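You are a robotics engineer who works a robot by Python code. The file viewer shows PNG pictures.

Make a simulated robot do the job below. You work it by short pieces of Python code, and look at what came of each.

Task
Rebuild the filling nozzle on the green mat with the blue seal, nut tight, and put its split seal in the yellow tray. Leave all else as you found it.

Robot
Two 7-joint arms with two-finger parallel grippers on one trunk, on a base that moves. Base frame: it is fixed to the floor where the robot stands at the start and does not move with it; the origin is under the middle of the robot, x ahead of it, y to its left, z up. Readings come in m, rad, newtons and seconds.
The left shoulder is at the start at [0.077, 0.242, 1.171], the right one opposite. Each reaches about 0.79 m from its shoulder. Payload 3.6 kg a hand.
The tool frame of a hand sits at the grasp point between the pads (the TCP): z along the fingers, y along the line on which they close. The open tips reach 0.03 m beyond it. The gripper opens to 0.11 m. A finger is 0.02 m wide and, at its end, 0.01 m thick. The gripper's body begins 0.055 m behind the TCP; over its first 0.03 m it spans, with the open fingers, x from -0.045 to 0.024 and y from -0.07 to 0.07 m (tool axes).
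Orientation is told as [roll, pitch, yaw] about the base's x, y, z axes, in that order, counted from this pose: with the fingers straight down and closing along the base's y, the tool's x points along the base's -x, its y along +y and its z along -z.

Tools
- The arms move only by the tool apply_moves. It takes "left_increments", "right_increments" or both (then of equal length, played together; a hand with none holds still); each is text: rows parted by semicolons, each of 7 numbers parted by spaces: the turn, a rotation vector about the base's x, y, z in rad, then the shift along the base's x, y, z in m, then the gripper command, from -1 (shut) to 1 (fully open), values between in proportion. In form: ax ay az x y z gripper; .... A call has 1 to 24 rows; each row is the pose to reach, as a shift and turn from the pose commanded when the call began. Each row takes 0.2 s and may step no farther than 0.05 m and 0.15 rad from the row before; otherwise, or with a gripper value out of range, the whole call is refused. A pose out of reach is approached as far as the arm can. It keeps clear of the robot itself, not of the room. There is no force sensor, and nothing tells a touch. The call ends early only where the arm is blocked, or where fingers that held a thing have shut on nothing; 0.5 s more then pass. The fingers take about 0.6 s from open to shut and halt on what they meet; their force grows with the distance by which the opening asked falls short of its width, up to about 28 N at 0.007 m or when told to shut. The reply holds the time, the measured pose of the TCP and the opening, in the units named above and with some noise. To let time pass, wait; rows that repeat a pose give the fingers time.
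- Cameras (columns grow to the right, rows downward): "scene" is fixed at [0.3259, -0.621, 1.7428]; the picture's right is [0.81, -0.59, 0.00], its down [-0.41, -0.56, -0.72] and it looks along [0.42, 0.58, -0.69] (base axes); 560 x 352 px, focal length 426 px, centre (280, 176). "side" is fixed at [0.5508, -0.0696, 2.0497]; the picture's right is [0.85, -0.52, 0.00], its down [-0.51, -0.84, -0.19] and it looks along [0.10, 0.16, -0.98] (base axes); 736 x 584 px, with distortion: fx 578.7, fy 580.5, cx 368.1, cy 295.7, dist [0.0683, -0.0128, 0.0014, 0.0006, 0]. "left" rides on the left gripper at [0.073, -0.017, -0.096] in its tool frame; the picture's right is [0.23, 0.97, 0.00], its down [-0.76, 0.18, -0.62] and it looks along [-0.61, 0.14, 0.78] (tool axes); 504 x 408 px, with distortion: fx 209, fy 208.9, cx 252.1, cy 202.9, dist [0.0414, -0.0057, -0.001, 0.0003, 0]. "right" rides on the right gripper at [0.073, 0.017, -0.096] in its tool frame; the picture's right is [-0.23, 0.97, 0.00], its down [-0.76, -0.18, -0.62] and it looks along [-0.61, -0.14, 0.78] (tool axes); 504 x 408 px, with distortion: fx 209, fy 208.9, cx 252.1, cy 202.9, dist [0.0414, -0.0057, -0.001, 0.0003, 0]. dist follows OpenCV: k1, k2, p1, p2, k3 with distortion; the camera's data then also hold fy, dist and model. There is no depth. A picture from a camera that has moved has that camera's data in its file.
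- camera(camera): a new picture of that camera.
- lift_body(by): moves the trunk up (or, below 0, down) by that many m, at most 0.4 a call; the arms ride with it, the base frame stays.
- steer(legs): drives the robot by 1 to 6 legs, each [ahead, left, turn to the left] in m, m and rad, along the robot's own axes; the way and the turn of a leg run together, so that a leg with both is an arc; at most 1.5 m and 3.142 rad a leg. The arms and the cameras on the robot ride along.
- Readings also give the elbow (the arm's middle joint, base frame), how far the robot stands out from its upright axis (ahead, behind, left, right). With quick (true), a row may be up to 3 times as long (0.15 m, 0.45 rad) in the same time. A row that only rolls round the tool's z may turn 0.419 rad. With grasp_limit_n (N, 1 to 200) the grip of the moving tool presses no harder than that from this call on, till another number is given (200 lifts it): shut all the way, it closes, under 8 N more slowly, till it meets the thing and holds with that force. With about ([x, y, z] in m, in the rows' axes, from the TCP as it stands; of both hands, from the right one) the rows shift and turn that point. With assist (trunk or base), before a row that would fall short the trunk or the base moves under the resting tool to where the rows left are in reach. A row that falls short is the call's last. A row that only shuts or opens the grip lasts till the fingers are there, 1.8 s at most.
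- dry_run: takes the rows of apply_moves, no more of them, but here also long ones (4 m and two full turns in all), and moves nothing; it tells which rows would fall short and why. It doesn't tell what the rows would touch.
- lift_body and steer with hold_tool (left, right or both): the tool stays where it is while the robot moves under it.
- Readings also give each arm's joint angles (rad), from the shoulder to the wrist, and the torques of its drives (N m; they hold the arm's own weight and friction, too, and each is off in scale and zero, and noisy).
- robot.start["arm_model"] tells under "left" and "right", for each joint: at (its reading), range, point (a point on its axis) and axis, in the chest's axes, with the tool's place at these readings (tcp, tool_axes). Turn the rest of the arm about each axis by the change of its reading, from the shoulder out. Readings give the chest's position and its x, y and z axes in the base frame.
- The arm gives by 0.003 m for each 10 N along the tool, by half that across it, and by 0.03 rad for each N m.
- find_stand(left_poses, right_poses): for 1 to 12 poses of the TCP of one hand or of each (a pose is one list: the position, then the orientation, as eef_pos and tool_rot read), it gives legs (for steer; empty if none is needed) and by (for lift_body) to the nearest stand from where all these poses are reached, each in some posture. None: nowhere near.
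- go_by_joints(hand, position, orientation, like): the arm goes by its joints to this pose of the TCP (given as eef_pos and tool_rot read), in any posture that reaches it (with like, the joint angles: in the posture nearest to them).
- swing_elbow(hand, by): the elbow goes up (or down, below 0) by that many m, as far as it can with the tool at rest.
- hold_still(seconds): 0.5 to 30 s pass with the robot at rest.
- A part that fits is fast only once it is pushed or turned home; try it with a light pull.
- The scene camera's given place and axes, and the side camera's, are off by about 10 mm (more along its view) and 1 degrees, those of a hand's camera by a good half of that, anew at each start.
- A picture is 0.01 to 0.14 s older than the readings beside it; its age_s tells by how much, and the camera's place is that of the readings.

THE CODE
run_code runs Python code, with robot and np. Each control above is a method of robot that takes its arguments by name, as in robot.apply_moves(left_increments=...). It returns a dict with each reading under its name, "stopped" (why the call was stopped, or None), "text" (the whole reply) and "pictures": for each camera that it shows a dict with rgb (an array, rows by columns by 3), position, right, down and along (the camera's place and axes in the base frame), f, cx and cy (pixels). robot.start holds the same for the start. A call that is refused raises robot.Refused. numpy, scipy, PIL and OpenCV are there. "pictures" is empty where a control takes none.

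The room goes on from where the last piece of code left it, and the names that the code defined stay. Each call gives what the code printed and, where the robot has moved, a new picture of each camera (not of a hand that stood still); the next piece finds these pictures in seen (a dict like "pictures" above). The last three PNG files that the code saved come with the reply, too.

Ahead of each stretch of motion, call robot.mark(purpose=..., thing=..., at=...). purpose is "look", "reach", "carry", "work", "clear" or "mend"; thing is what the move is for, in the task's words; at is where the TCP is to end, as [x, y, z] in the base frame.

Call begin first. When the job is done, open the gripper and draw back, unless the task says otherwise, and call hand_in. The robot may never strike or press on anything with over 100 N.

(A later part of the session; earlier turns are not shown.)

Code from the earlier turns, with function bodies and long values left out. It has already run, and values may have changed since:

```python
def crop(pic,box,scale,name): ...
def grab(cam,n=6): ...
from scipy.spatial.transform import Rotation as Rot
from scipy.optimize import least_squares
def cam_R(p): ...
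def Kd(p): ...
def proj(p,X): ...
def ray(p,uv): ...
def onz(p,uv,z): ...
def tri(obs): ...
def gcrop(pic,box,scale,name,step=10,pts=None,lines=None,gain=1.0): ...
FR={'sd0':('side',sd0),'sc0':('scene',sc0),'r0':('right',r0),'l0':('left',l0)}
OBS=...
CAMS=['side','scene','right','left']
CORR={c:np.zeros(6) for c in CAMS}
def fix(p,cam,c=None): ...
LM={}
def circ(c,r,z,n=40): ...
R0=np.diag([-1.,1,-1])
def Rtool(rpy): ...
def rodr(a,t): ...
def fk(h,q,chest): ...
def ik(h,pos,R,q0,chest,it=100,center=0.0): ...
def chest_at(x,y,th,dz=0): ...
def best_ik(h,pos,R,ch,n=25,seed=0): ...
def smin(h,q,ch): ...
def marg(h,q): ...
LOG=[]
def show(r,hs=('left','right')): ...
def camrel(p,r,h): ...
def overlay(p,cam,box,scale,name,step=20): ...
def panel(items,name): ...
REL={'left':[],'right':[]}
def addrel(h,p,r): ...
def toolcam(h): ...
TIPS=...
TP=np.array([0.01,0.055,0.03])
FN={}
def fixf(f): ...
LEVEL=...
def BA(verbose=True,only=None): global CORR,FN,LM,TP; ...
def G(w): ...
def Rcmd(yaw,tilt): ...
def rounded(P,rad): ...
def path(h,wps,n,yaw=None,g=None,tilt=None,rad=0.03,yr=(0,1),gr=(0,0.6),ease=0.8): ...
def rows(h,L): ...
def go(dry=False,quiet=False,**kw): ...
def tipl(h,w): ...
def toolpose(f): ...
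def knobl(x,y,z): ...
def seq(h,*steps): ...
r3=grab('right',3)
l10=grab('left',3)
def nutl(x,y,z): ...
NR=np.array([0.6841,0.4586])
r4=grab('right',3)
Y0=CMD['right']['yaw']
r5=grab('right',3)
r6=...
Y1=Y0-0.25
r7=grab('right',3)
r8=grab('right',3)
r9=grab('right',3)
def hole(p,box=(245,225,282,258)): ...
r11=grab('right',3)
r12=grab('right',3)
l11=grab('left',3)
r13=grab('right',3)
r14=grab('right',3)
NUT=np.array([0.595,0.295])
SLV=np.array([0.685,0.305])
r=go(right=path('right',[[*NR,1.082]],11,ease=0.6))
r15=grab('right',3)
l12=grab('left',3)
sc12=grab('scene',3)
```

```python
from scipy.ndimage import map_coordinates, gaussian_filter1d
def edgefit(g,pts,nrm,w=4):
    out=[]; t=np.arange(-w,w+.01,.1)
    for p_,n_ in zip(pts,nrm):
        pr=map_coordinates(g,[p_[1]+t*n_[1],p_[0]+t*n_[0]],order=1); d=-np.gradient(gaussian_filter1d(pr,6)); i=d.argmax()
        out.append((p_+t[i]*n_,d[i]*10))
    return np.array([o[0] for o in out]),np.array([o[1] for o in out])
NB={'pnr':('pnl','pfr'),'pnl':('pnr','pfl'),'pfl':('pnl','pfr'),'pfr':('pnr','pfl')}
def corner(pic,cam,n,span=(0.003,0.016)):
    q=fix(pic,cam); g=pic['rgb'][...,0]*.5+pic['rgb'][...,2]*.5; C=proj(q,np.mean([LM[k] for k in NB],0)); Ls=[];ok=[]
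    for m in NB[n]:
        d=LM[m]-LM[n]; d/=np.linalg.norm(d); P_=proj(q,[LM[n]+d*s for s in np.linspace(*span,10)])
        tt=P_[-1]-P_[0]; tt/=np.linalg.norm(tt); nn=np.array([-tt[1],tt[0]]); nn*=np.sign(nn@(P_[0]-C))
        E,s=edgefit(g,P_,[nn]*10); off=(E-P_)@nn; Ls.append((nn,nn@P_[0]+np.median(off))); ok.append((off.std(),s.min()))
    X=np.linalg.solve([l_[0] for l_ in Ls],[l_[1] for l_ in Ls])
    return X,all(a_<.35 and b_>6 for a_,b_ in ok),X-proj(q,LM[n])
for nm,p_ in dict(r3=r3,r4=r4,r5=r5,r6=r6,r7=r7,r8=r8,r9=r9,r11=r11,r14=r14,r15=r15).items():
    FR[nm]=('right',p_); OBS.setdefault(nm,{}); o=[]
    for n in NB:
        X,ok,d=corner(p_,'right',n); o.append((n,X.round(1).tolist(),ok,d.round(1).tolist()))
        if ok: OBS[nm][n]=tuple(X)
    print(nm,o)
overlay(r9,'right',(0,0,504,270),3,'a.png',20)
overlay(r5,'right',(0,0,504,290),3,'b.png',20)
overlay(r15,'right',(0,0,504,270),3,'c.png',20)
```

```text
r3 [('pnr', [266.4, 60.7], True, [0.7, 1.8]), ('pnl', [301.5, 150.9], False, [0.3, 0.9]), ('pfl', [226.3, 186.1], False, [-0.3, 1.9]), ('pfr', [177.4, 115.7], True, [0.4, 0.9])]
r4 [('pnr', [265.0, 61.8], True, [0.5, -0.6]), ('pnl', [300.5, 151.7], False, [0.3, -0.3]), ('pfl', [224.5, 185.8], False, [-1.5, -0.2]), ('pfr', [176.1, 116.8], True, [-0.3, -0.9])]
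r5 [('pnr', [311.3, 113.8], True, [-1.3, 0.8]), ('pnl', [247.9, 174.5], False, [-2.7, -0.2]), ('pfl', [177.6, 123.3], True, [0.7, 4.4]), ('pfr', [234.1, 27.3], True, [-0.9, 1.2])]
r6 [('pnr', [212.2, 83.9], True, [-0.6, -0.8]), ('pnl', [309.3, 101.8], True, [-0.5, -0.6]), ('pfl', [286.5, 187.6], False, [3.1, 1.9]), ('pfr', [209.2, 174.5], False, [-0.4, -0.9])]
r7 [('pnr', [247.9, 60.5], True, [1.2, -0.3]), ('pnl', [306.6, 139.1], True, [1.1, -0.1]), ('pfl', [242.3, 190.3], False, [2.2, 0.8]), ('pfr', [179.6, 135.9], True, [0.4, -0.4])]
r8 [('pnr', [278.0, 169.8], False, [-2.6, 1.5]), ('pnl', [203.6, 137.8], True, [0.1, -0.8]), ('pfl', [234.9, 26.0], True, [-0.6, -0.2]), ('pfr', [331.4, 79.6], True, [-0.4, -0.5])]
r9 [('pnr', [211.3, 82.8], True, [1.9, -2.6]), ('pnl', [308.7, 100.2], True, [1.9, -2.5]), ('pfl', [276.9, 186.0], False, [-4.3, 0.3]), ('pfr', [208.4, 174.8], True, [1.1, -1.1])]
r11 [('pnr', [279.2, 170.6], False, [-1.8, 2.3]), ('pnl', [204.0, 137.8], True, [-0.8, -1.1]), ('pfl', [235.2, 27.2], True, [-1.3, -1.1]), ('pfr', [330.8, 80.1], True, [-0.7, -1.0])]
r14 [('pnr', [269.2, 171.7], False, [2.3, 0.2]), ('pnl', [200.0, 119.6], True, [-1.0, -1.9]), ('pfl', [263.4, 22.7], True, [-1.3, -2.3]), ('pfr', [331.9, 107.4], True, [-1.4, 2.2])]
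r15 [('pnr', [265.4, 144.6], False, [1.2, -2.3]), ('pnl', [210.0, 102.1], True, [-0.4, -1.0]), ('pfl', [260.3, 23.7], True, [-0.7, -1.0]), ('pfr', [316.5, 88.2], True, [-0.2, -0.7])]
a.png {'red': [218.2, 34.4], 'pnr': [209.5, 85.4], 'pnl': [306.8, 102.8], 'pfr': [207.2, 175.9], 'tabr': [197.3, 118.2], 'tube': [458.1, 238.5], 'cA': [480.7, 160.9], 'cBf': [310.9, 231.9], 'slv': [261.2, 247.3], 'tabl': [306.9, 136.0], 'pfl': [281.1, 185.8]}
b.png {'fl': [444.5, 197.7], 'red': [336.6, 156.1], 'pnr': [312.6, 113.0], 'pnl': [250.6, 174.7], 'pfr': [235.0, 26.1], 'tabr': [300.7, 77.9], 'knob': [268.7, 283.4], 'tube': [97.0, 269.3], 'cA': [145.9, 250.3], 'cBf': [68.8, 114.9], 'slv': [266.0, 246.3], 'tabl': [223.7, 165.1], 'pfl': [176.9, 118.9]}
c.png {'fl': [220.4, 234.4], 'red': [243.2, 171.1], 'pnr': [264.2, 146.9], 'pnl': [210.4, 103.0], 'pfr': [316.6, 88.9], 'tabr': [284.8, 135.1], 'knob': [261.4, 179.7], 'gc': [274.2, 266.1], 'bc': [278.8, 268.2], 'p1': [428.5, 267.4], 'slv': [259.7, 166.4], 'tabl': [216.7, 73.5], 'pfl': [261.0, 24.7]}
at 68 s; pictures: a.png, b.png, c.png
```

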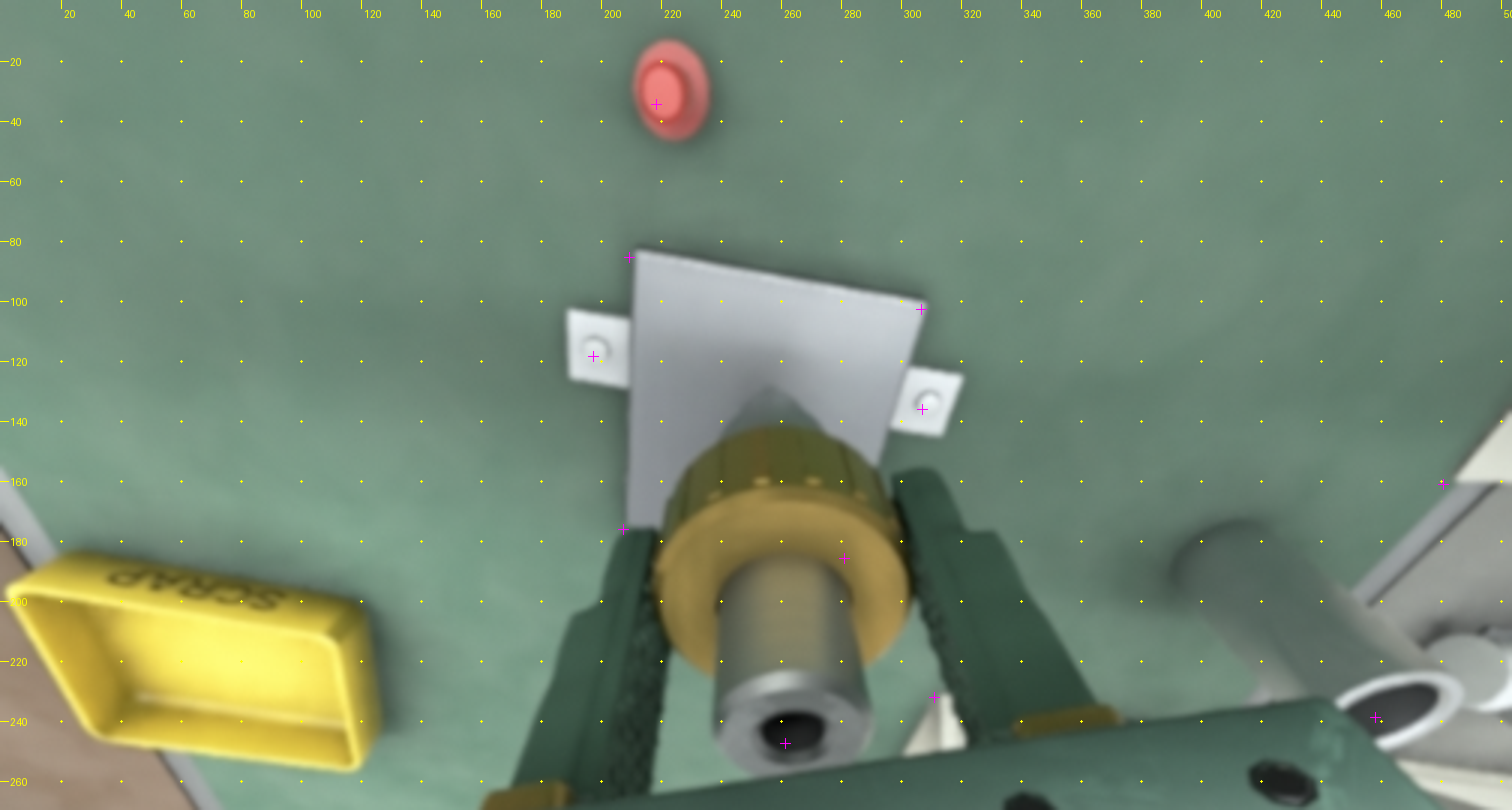

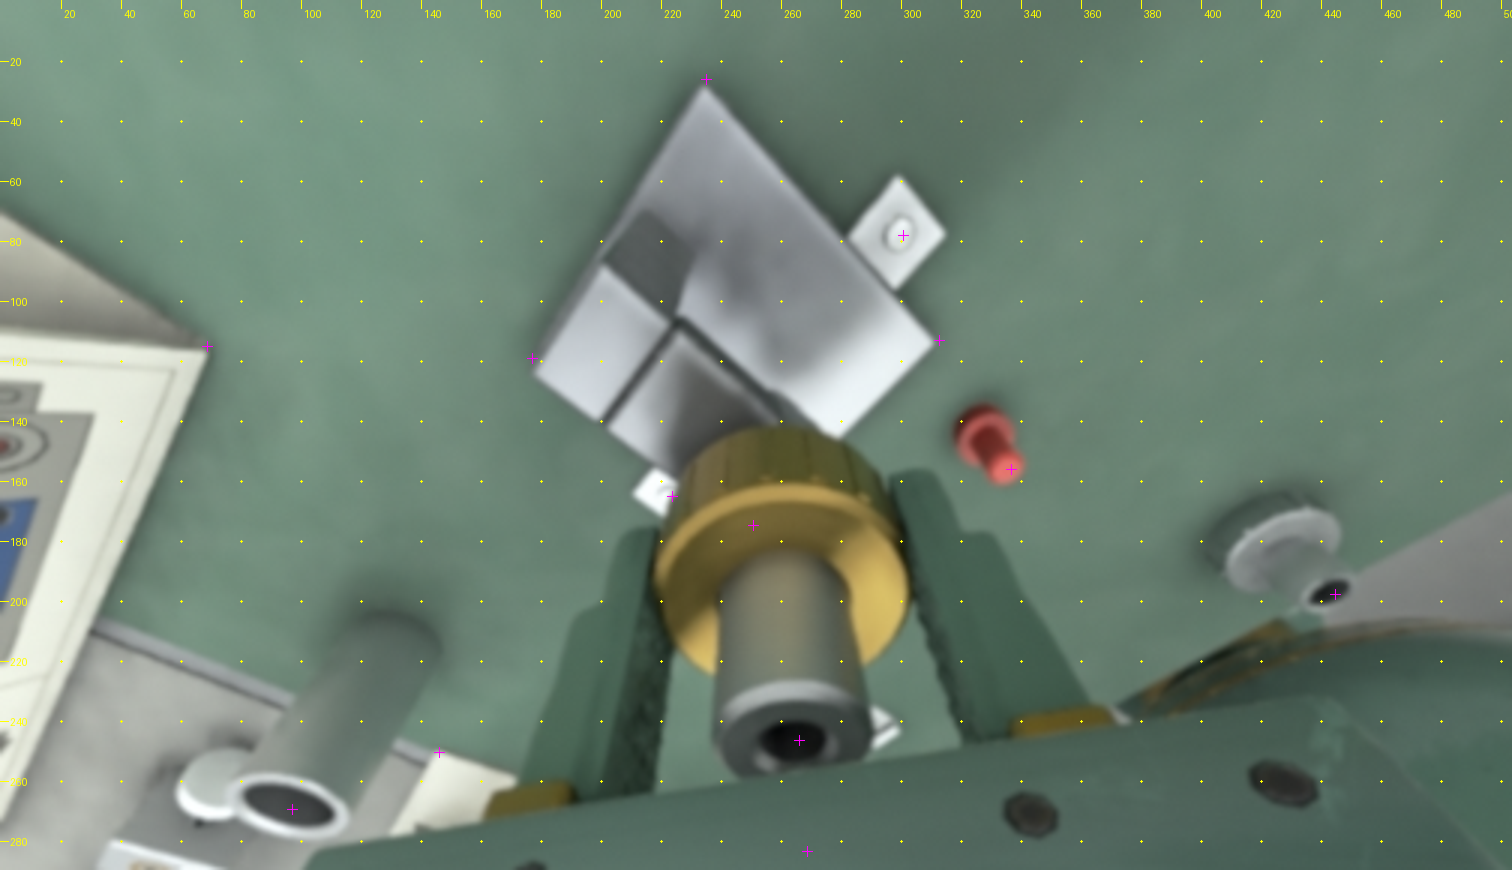

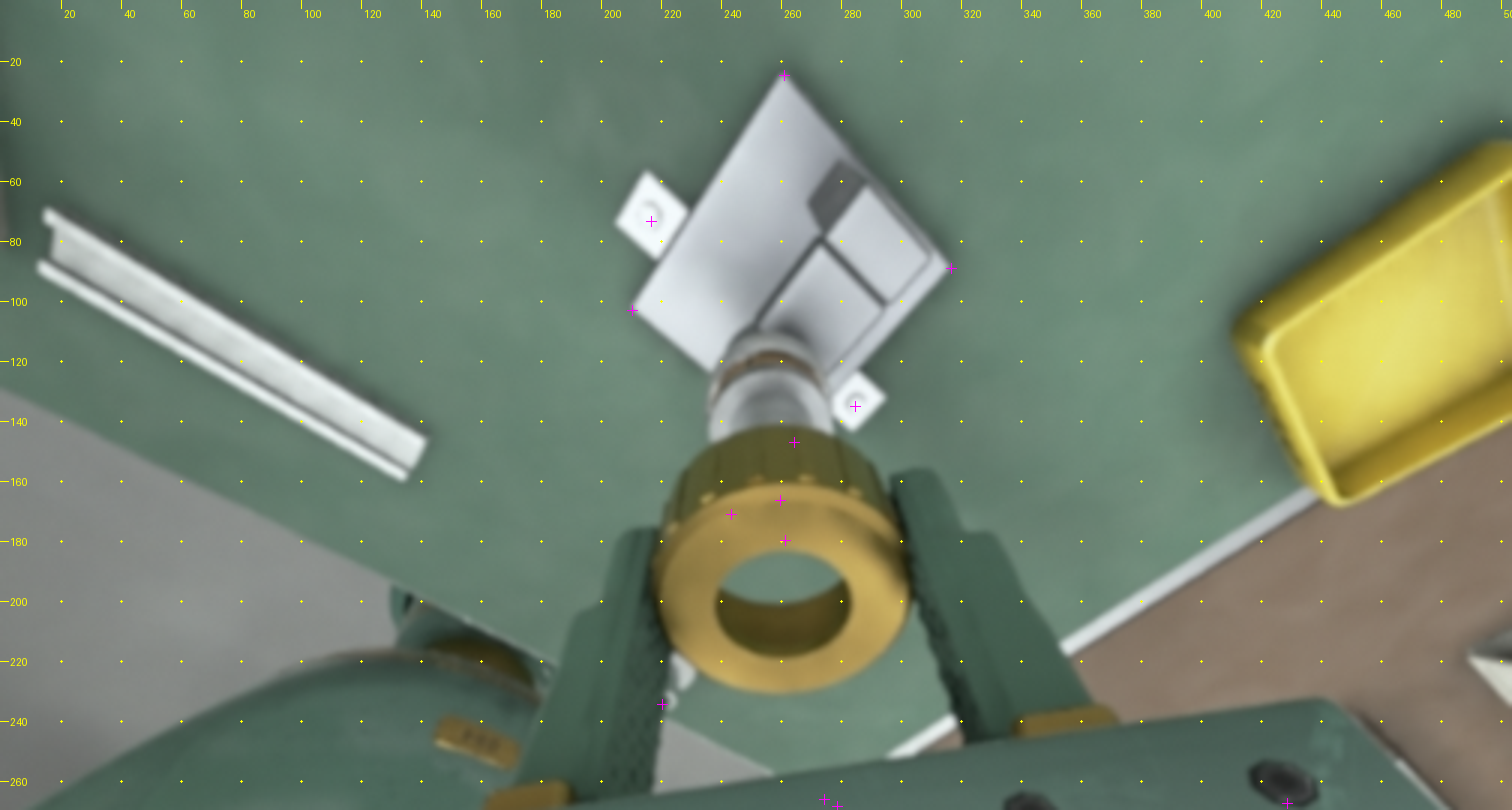

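```python
OBS['r5'].pop('pfl'); OBS['r14'].pop('pfr'); OBS['r9'].pop('pfr')
OBS['r9'].update(red=(220.3,30.5),tabr=(198.2,116),tabl=(309.1,133.5),tube=(462.5,237),cA=(484.5,159.8),slv=(263.6,244.8))
OBS['r5'].update(red=(334.7,155.6),tabr=(299.6,77.7),fl=(442.4,197),tube=(95.4,268),cBf=(69.2,116),slv=(264,247.3))
import inspect
NOISE=np.array([.0025]*3+[.0008]*3)
def BA(verbose=True,only=None):
    global CORR,LM,TP,FN
    cnt={}
    for f in OBS:
        for n in OBS[f]: cnt[n]=cnt.get(n,0)+1
    names=[n for n in cnt if cnt[n]>=2]; hf=[f for f in OBS if FR[f][0] in('left','right')]
    X0=[LM[n] if n in LM else tri([(fix(FR[f][1],FR[f][0]),OBS[f][n]) for f in OBS if n in OBS[f]])[0] for n in names]
    x0=np.concatenate([CORR[c] for c in CAMS]+[TP]+X0+[FN.get(f,np.zeros(6)) for f in hf]); TC={h:toolcam(h) for h in TIPS}; nX=27+3*len(names)
    def res(x,show=False):
        C={c:x[6*i:6*i+6] for i,c in enumerate(CAMS)}; tp=x[24:27]; X=dict(zip(names,x[27:nX].reshape(-1,3))); F=dict(zip(hf,x[nX:].reshape(-1,6))); r=[]
        for c in CAMS:
            s=1 if c in('side','scene') else .55
            r+=list(C[c][:3]/(0.012*s))+list(C[c][3:]/(np.array([.008,.008,.018])*s))
        r+=list((tp-[.01,.0555,.03])/[.002,.0015,.003])
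        for f in F: r+=list(F[f]/NOISE)
        for h in TIPS:
            e=proj(fix(TC[h],h,C[h]),[[k[0]*tp[0],k[1]*tp[1],tp[2]] for k in TIPS[h]])-np.array(list(TIPS[h].values()))
            if show: print('tips',h,e.round(1).tolist())
            r+=list(e.ravel()/0.5)
        for f in OBS:
            p=fix(FR[f][1],FR[f][0],C[FR[f][0]]); ns=[n for n in OBS[f] if n in X]
            if f in F: p=fix(p,None,F[f])
            if not ns: continue
            e=np.atleast_2d(proj(p,[X[n] for n in ns]))-np.array([OBS[f][n] for n in ns])
            if show and abs(e).max()>.8: print(f,'rms',np.sqrt((e**2).mean()).round(2),{n:ee.round(1).tolist() for n,ee in zip(ns,e) if abs(ee).max()>.8})
            r+=list(e.ravel()/0.35)
        for a,b,d,s in LEVEL: r.append((X[a][2]-X[b][2]-d)/s)
        return np.array(r)
    s=least_squares(res,x0,loss='soft_l1',f_scale=2,x_scale=0.01,max_nfev=12)
    CORR={c:s.x[6*i:6*i+6] for i,c in enumerate(CAMS)}; TP=s.x[24:27]; LM=dict(zip(names,s.x[27:nX].reshape(-1,3))); FN=dict(zip(hf,s.x[nX:].reshape(-1,6)))
    sd=np.sqrt(np.diag(np.linalg.inv(s.jac.T@s.jac)))
    if verbose:
        res(s.x,True); print('TP',TP.round(4),sd[24:27].round(4),'frame noise',np.std(list(FN.values()),0).round(4))
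        for i,c in enumerate(CAMS): print(c,CORR[c].round(4),sd[6*i:6*i+6].round(4))
        for i,n in enumerate(names):
            if only is None or n in only: print(n,LM[n].round(4),sd[27+3*i:30+3*i].round(4))
import time; t=time.time()
BA(only=['knob','slv','gc','bc','blue','tabl','tabr','pnr','pnl','pfr','pfl','cA','cB','cBf','red','fl']); print(time.time()-t)
print((LM['tabl']+LM['tabr'])/2)
for f in ['r3','r4','r5','r6','r7','r8','r9','r11','r14','r15']:
    p,R=toolpose(f); print(f,p.round(4),Rot.from_matrix(R@R0).as_euler('xyz').round(4))
print(toolcam('right')['position'],np.std([a_ for a_,b_ in REL['right']],0))
tr=fix(toolcam('right'),'right')
def nutl(x,y,z): return [proj(tr,circ([x,y],a_,z+b_)) for a_,b_ in[(.0255,0),(.027,.002),(.027,.029),(.0142,0)]]
gcrop(r15,(200,110,325,240),9,'a.png',lines=nutl(0,0,.002),gain=1.2)
```

```text
tips left [[-0.2, 0.1], [-0.1, 0.1], [-0.0, -0.4], [-0.4, 0.3]]
tips right [[-0.1, 0.2], [-0.2, 0.1], [-0.1, 0.2], [-0.1, -0.7]]
r0 rms 0.25 {'n1': [0.1, 0.9]}
r3 rms 0.29 {'tabr': [0.8, -0.1]}
TP [0.0098 0.0561 0.0289] [0.0001 0.0003 0.0025] frame noise [0.0014 0.001  0.0006 0.0004 0.0005 0.0005]
side [-0.0024  0.0077  0.0058  0.0016  0.0022 -0.0243] [0.0023 0.0028 0.0014 0.0034 0.003  0.0029]
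scene [-0.0047  0.0214  0.0034  0.0074  0.0024 -0.0109] [0.0019 0.0024 0.0023 0.003  0.0029 0.0029]
right [ 0.001  -0.0078 -0.0095 -0.0065 -0.002  -0.0056] [0.0023 0.0014 0.0015 0.0003 0.0016 0.0021]
left [ 0.0065 -0.007  -0.0032  0.0026 -0.0031  0.0088] [0.0021 0.0018 0.0015 0.0003 0.0016 0.0021]
fl [0.4722 0.3815 0.9082] [0.0005 0.0005 0.0026]
red [0.6071 0.4237 0.901 ] [0.0003 0.0003 0.0026]
pnr [0.6466 0.412  0.8701] [0.0003 0.0003 0.0026]
pnl [0.6522 0.5106 0.8699] [0.0003 0.0004 0.0026]
pfr [0.7498 0.4062 0.8702] [0.0004 0.0004 0.0026]
tabr [0.6795 0.3976 0.8682] [0.0004 0.0004 0.0026]
knob [0.6845 0.4592 1.0549] [0.0006 0.0004 0.0026]
gc [0.4038 0.1829 0.8632] [0.0006 0.0006 0.0027]
bc [0.4031 0.1666 0.8629] [0.0006 0.0006 0.0027]
cA [0.7005 0.7447 0.8654] [0.0007 0.0012 0.0028]
cB [1.0342 0.5533 0.866 ] [0.0013 0.0011 0.0028]
cBf [0.843  0.572  0.8677] [0.0009 0.001  0.0029]
blue [0.47   0.0252 0.871 ] [0.0007 0.0007 0.0029]
slv [0.6837 0.4593 1.0364] [0.0004 0.0003 0.0025]
tabl [0.6864 0.521  0.8682] [0.0004 0.0004 0.0026]
pfl [0.7553 0.5046 0.8713] [0.0004 0.0004 0.0028]
2.9569473266601562
[0.68294874 0.45931727 0.86821862]
r3 [0.6845 0.4592 1.0034] [-0.0058  0.0011  1.2663]
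r4 [0.6833 0.4583 1.003 ] [-0.0019 -0.0044  1.265 ]
r5 [0.6841 0.4591 1.0031] [-0.0012 -0.0038  2.4694]
r6 [0.6828 0.4585 1.0046] [-0.0008 -0.0028  0.3399]
r7 [0.6835 0.4588 1.0031] [ 0.0021 -0.0071  1.0147]
r8 [0.6841 0.4599 1.0038] [ 0.0007 -0.0088 -2.5618]
r9 [0.6835 0.4592 1.0044] [-0.0009 -0.0069  0.3362]
r11 [0.6844 0.46   1.0059] [ 0.0007 -0.005  -2.562 ]
r14 [0.6843 0.4593 1.0096] [ 0.0014 -0.011  -2.2662]
r15 [0.683  0.4598 1.0825] [ 0.0026 -0.0086 -2.2699]
[ 0.07268265  0.01724352 -0.09614759] [0.00094084 0.00092862 0.00098726]
at 68 s; pictures: a.png
```

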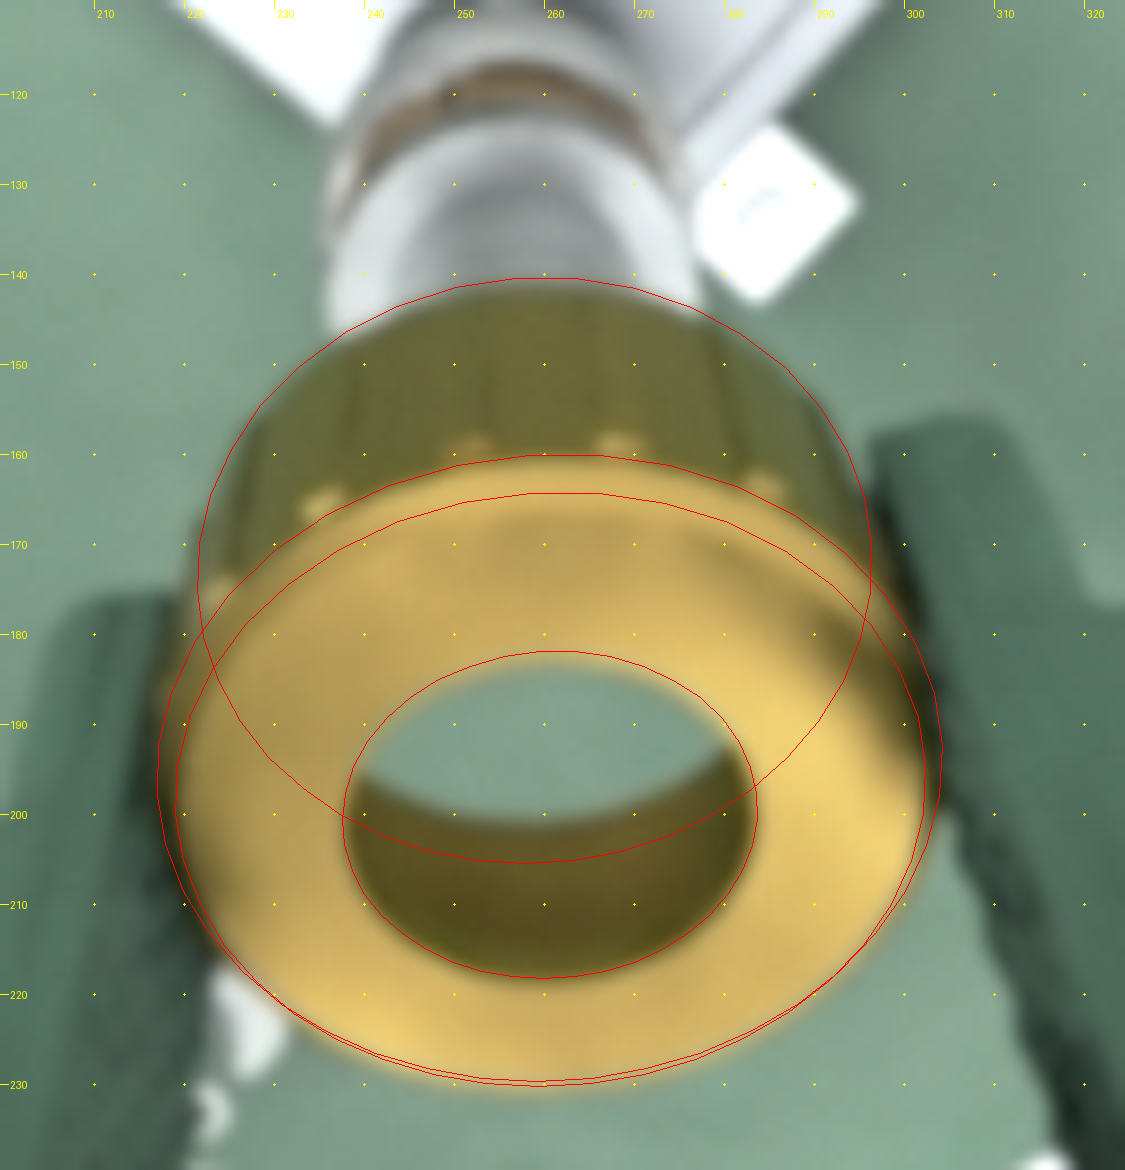

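```python
YN=2*np.pi+0.15
L=path('right',[[0.648,0.39,1.082],[*NUT,0.98],[*NUT,0.895]],16,yaw=YN,yr=(0,0.7),rad=0.04,ease=1.0)
go(right=L,dry=True)
r=go(right=L)
r16=grab('right',3); addrel('right',r16,r); sd16=grab('side',3); sc16=grab('scene',3); l13=grab('left',3)
panel([(p_,(200,110,325,240),6,dict(lines=nutl(0,0,.002),gain=1.2)) for p_ in(r15,r16)],'a.png')
```

```text
dry: every row is in reach
Traceback (most recent call last):
  File "code43", line 5, in <module>
    r=go(right=L)
  File "code21", line 33, in go
    r=robot.apply_moves(**args)
Refused: row 1 steps farther than a row can; nothing moved
at 68 s; pictures: scene, side
```

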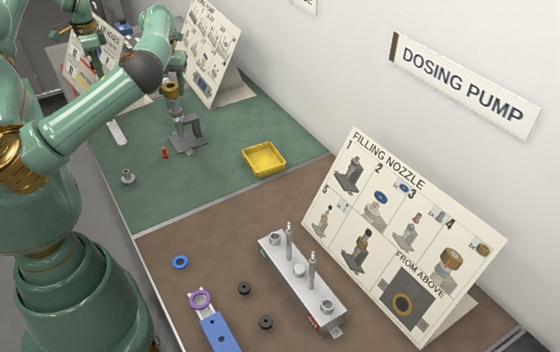

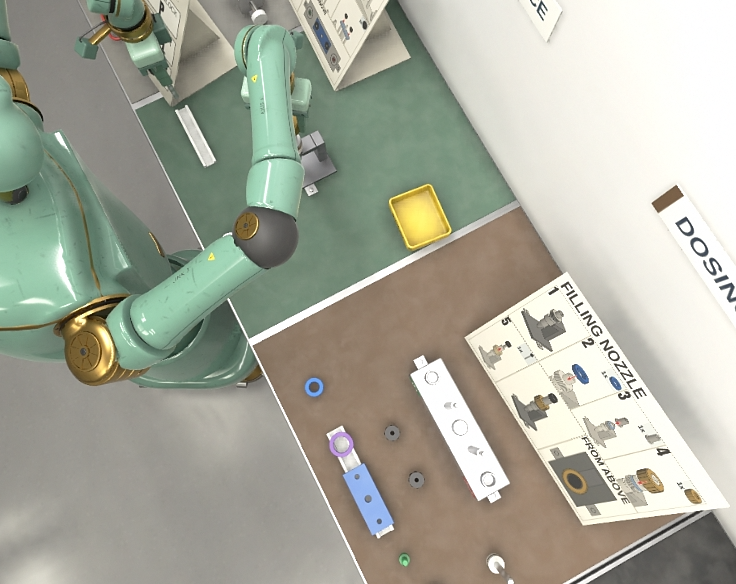

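```python
YN=2*np.pi-0.4
L=path('right',[[0.648,0.39,1.082],[*NUT,0.98],[*NUT,0.895]],16,yaw=YN,yr=(0,0.81),rad=0.04,ease=1.0)
r=go(right=L)
r16=grab('right',3); addrel('right',r16,r); sd16=grab('side',3); sc16=grab('scene',3); l13=grab('left',3)
panel([(p_,(200,110,325,240),6,dict(lines=nutl(0,0,.002),gain=1.2)) for p_ in(r15,r16)],'a.png')
```

```text
stopped: None clock 71.8
  right [0.595, 0.2949, 0.8966] [-0.001, -0.002, -0.398] open 0.0529 
    q [1.934, 0.616, -2.1, 2.054, -1.993, 1.337, -1.747] tq [12.88, -0.44, 7.66, 0.1, -0.03, -0.09, -0.04] elb [0.5132, 0.0442, 1.2067]
EXTRA {"right joints allow a turn about the tool's z of": [5.411, -1.396]}
    err mm [ 0.  -0.1  1.6] yaw err 0.002
at 72 s; pictures: scene, right, side, a.png
```

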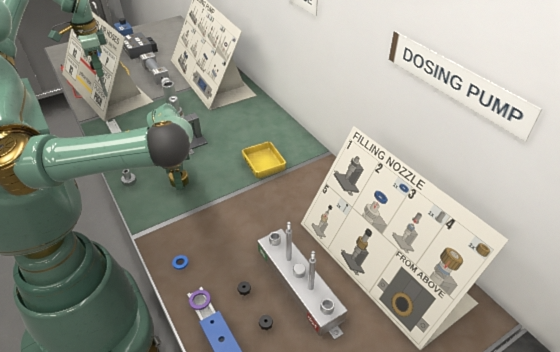

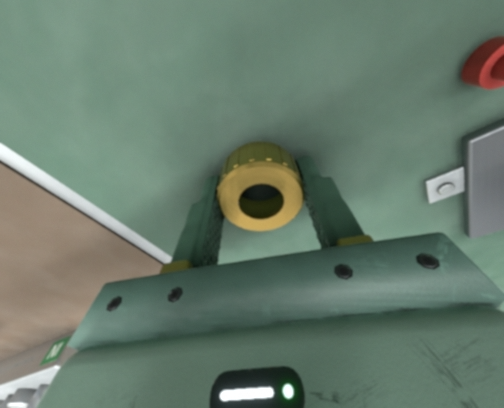

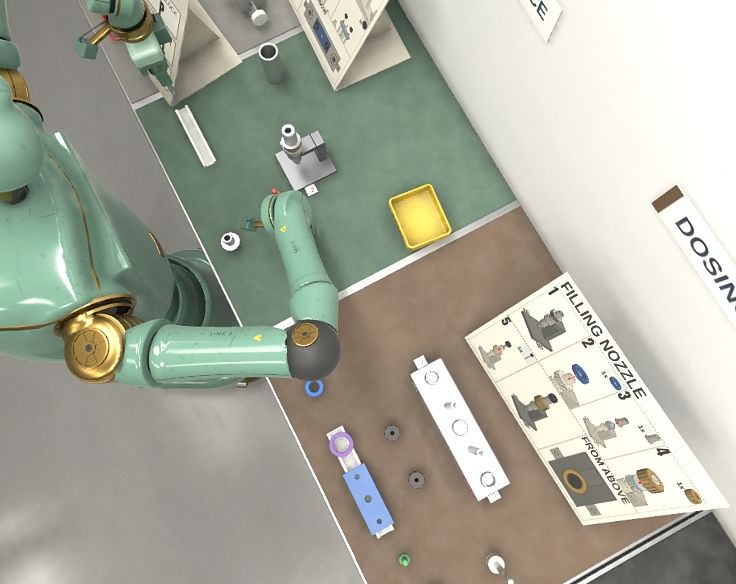

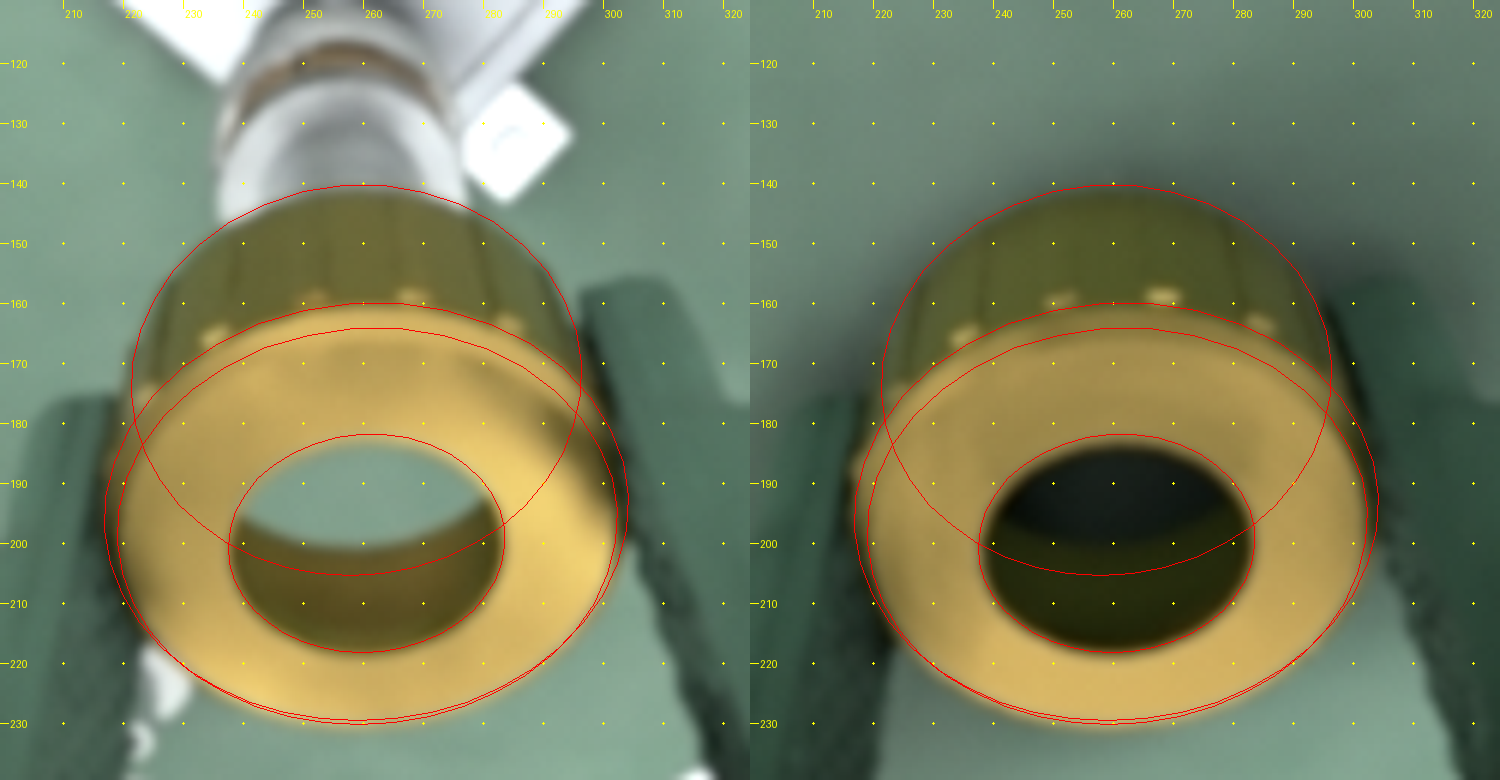

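```python
def fkpos(r,h): 
    p,R,_,_=fk(h,r[h+'_joint angles'],(r['chest position'],r['chest axes'])); return p,Rot.from_matrix(R@R0).as_euler('xyz')
for r_ in LOG[-14:]: print(r_['clock'],((fkpos(r_,'right')[0]-r_['right_eef_pos'])*1000).round(1),r_['left_eef_pos'])
def campos(p,h):
    t=toolcam(h); R=cam_R(p).T@cam_R(t); return p['position']-R@t['position']
print(campos(r16,'right'),fkpos(r,'right'))
N=np.array([0.6836,0.4593])
def stack(zs=0.977,th=0.007): return [circ(N,.021,zs-.010),circ(N,.021,zs),circ(N,.019,zs),circ(N,.019,zs+th),circ(N,.019,zs+th+.008),circ(N,.0132,zs+th+.008),circ(N,.0132,1.034)]
half=lambda q,c:[u for u in [proj(q,c[(c[:,:2]-N)@(q['position'][:2]-N)>0][np.argsort(np.cross(q['position'][:2]-N,c[(c[:,:2]-N)@(q['position'][:2]-N)>0][:,:2]-N))])]][0]
q1=fixf('l10'); q2=fixf('r15'); q3=fixf('sd0')
panel([(l13,(70,185,135,255),10,dict(lines=[half(q1,c) for c in stack()],pts=proj(q1,LM['slv']))),(r15,(228,100,285,155),10,dict(lines=[half(q2,c) for c in stack()])),(sd16,(275,118,308,165),12,dict(lines=[half(q3,c) for c in stack()]))],'a.png')
```

```text
33.5 [-0.2 -0.3  1.8] [0.5368, 0.6479, 1.1148]
34.5 [-1.9 -0.4  0.4] [0.5365, 0.6477, 1.1148]
36.7 [-0.9  0.2 -0.4] [0.5368, 0.6475, 1.1148]
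40.0 [-0.1  0.   1.7] [0.5366, 0.6479, 1.1148]
44.8 [-1.2  0.   0.5] [0.5366, 0.6478, 1.1148]
47.0 [ 0.1 -0.3 -0.3] [0.5355, 0.6504, 1.1143]
49.2 [-0.1 -0.2  0.8] [0.5354, 0.6503, 1.1143]
54.0 [-1.8 -0.2 -0.4] [0.5353, 0.6491, 1.1131]
56.2 [ 0.8 -0.7  0.4] [0.5369, 0.6494, 1.114]
58.5 [-1.3  1.3 -1.2] [0.5354, 0.6491, 1.1149]
63.3 [-1.7 -0.5  0.7] [0.5352, 0.6492, 1.115]
65.7 [-1.1 -0.5 -1.2] [0.5356, 0.6493, 1.1149]
68.3 [-1.1 -0.6  0.6] [0.5357, 0.6493, 1.1148]
71.8 [-0.9 -0.8 -1.3] [0.5356, 0.6492, 1.1149]
[0.59466786 0.29350359 0.89506367] (array([0.59413949, 0.29407718, 0.8953263 ]), array([-0.0008363 , -0.00350146, -0.4000947 ]))
at 72 s; pictures: a.png
```

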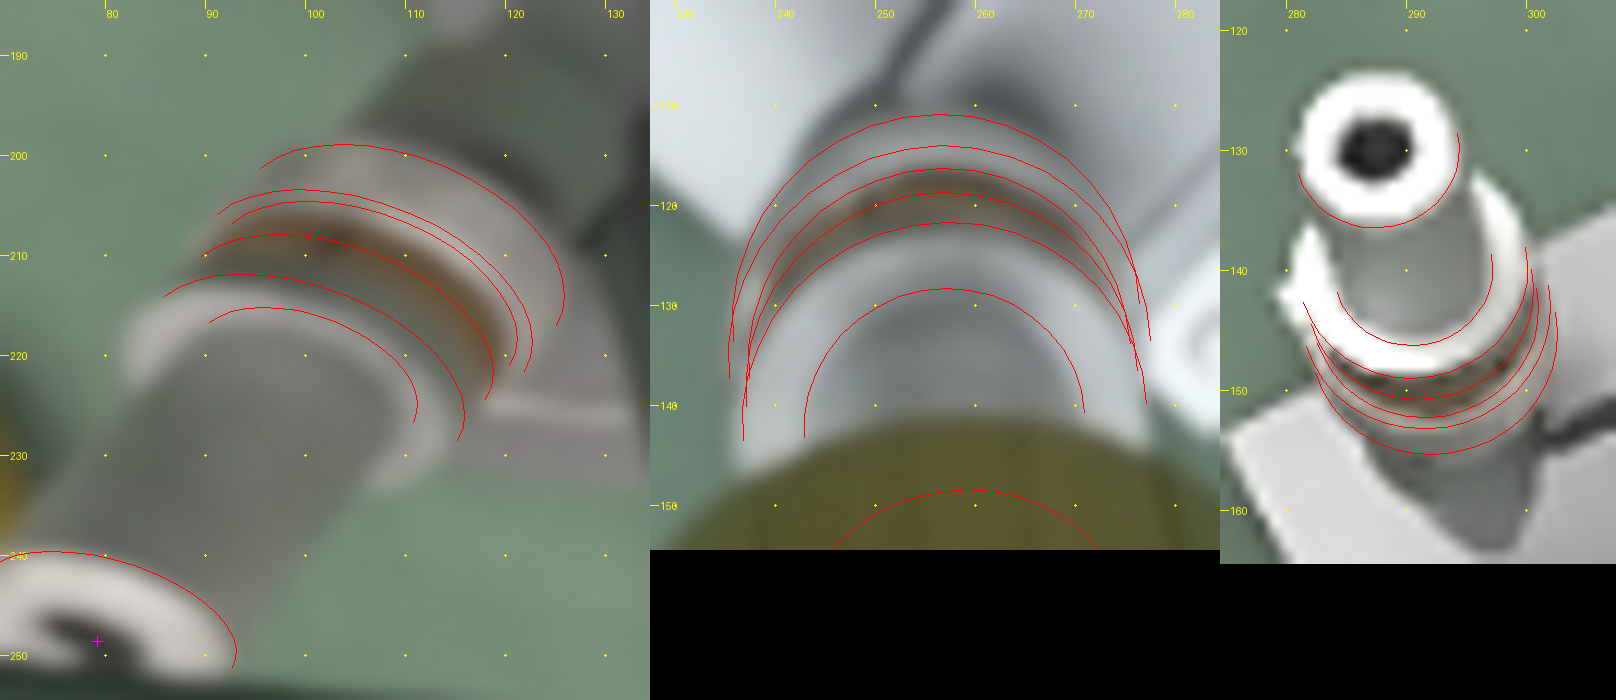

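```python
robot.mark(purpose='clear',thing='nut of the filling nozzle',at=[*NUT,0.895])
r=go(right=seq('right',('g',G(0.068))))
r17=grab('right',3); addrel('right',r17,r)
NR=np.array([0.6838,0.4591])
robot.mark(purpose='reach',thing='sleeve of the filling nozzle',at=[*NR,1.031])
r=go(right=path('right',[[*NUT,0.97],[0.65,0.395,1.088],[*NR,1.088],[*NR,1.031]],15,yaw=2*np.pi-0.1,yr=(0.2,0.8),g=G(0.05),gr=(0.3,0.7),rad=[0.035,0.03,0.02],ease=1.0))
r18=grab('right',3); addrel('right',r18,r)
def slvl(x,y,z): return [proj(tr,circ([x,y],a_,z+b_)) for a_,b_ in[(.0068,0),(.0135,.002),(.0135,.043),(.019,.043),(.019,.0495),(.019,.0575),(.021,.0575)]]
panel([(p_,(200,110,325,240),6,dict(lines=nutl(0,0,.002),gain=1.2)) for p_ in(r16,r17)],'a.png')
gcrop(r18,(200,100,325,240),9,'b.png',lines=slvl(0,0,-.0054)+tipl('right',.052))
```

```text
stopped: None clock 72.7
  right [0.5947, 0.2947, 0.8964] [-0.001, -0.002, -0.398] open 0.0681 
    q [1.932, 0.616, -2.1, 2.054, -1.993, 1.337, -1.749] tq [12.79, 0.4, 7.24, 0.18, -0.07, -0.01, 0.02] elb [0.515, 0.0469, 1.2087]
EXTRA {"right joints allow a turn about the tool's z of": [5.411, -1.396]}
    err mm [-0.3 -0.3  1.4] yaw err 0.002
stopped: None clock 76.7
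  right [0.6838, 0.4606, 1.0301] [0.001, -0.001, -0.096] open 0.0517 
    q [2.087, 0.079, -1.895, 1.395, -1.648, 1.627, -2.354] tq [14.49, 0.93, 7.53, -2.48, 0.03, 0.03, -0.02] elb [0.5461, 0.2078, 1.2719]
EXTRA {"right joints allow a turn about the tool's z of": [5.411, -0.524]}
    err mm [ 0.   1.5 -0.9] yaw err 0.004
at 77 s; pictures: scene, right, side, a.png, b.png
```

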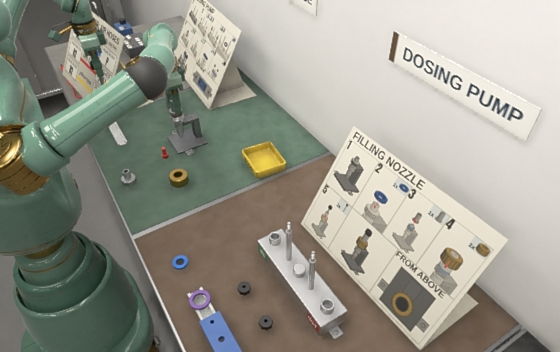

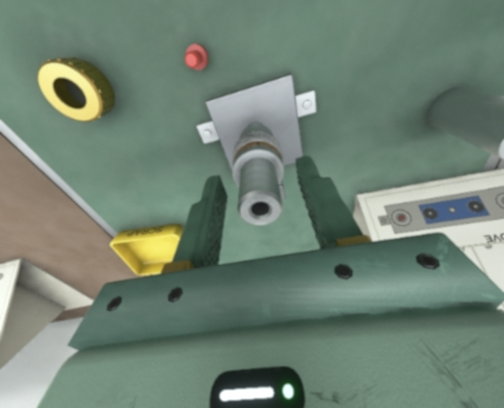

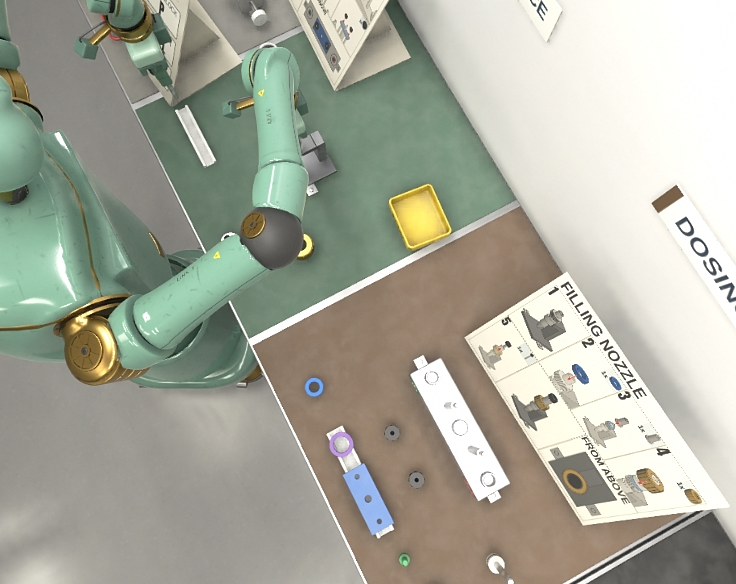

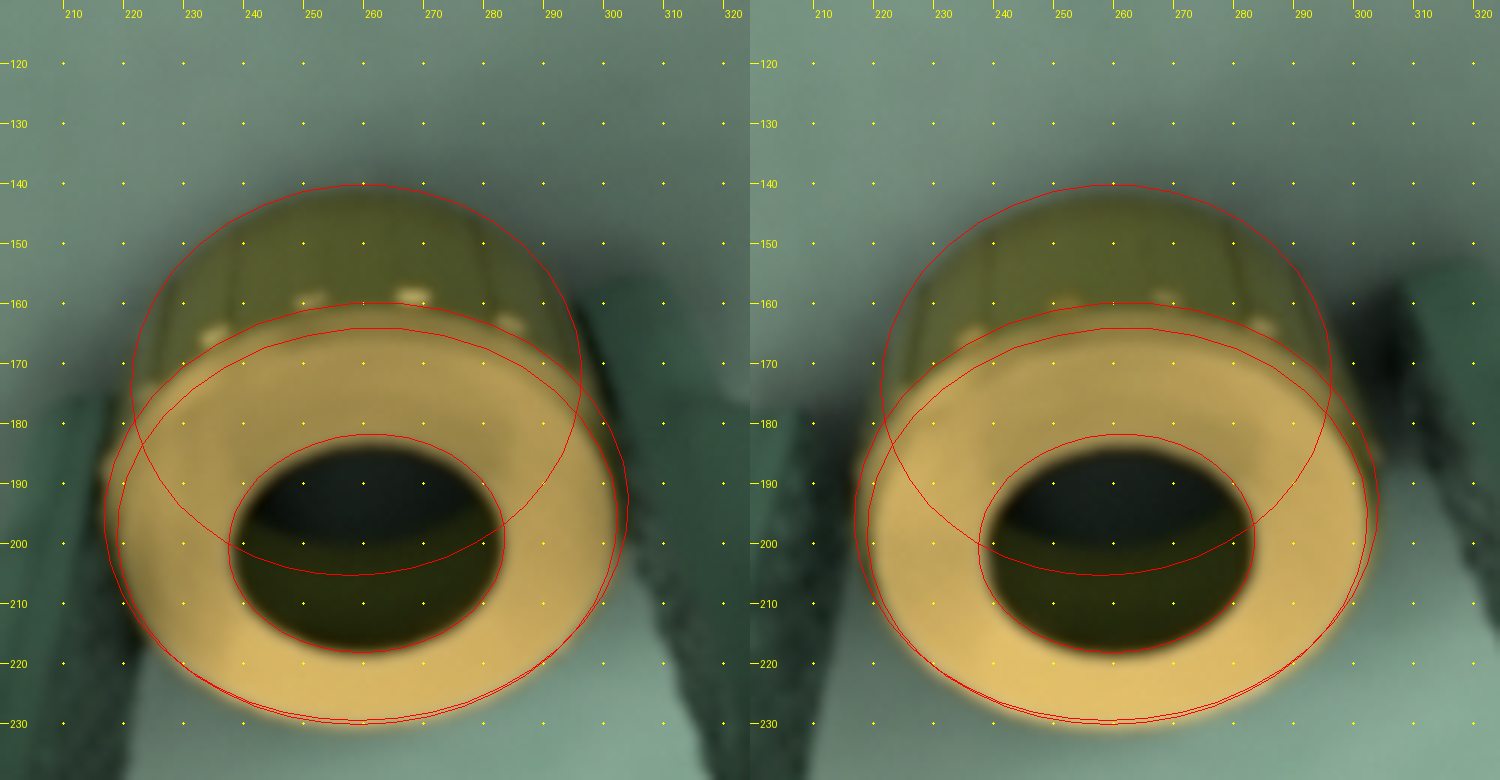

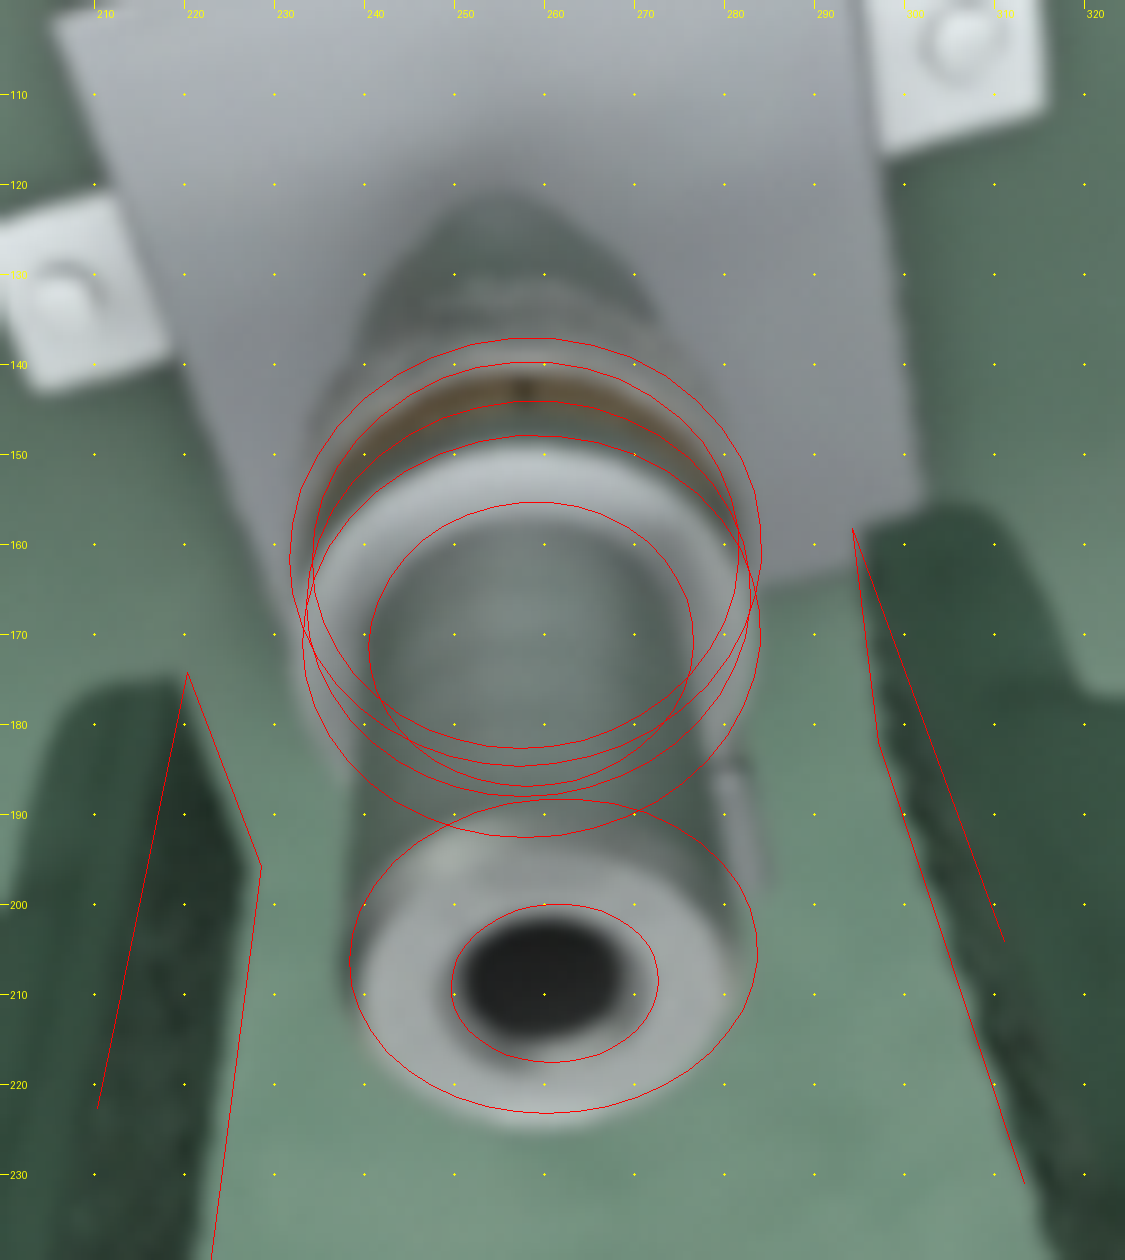

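```python
NR=np.array([0.6840,0.4586])
r=go(right=seq('right',dict(wps=[[*NR,1.031]],n=1,g=G(0.038),gr=(0,1)),('g',-1)))
r19=grab('right',3); addrel('right',r19,r)
robot.mark(purpose='carry',thing='sleeve of the filling nozzle',at=[*SLV,0.909])
r=go(right=seq('right',dict(wps=[[*NR,1.040]],n=4,ease=0),dict(wps=[[*NR,1.068]],n=5,ease=0.3)))
r20=grab('right',3); addrel('right',r20,r); l14=grab('left',3)
panel([(p_,(200,100,325,240),6,dict(lines=slvl(0,0,-.006))) for p_ in(r19,r20)],'a.png')
gcrop(l14,(60,170,160,260),10,'b.png',gain=1.3)
```

```text
stopped: None clock 77.7
  right [0.6842, 0.459, 1.0327] [-0.005, -0.006, -0.095] open 0.0267 
    q [2.091, 0.079, -1.899, 1.395, -1.651, 1.628, -2.353] tq [14.06, 0.86, 7.22, -2.51, -0.08, -0.12, 0.01] elb [0.5456, 0.2075, 1.2678]
EXTRA {"right joints allow a turn about the tool's z of": [5.411, -0.524]}
    err mm [0.2 0.4 1.7] yaw err 0.005
stopped: None clock 79.9
  right [0.6836, 0.4586, 1.0697] [-0.004, -0.005, -0.095] open 0.0267 
    q [2.159, 0.079, -1.878, 1.368, -1.618, 1.698, -2.41] tq [15.75, 1.57, 7.93, -3.35, 0.0, 0.08, 0.04] elb [0.5417, 0.2093, 1.2908]
EXTRA {"right joints allow a turn about the tool's z of": [5.411, -0.524]}
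    err mm [-0.4  0.   1.7] yaw err 0.005
at 80 s; pictures: scene, right, side, a.png, b.png
```

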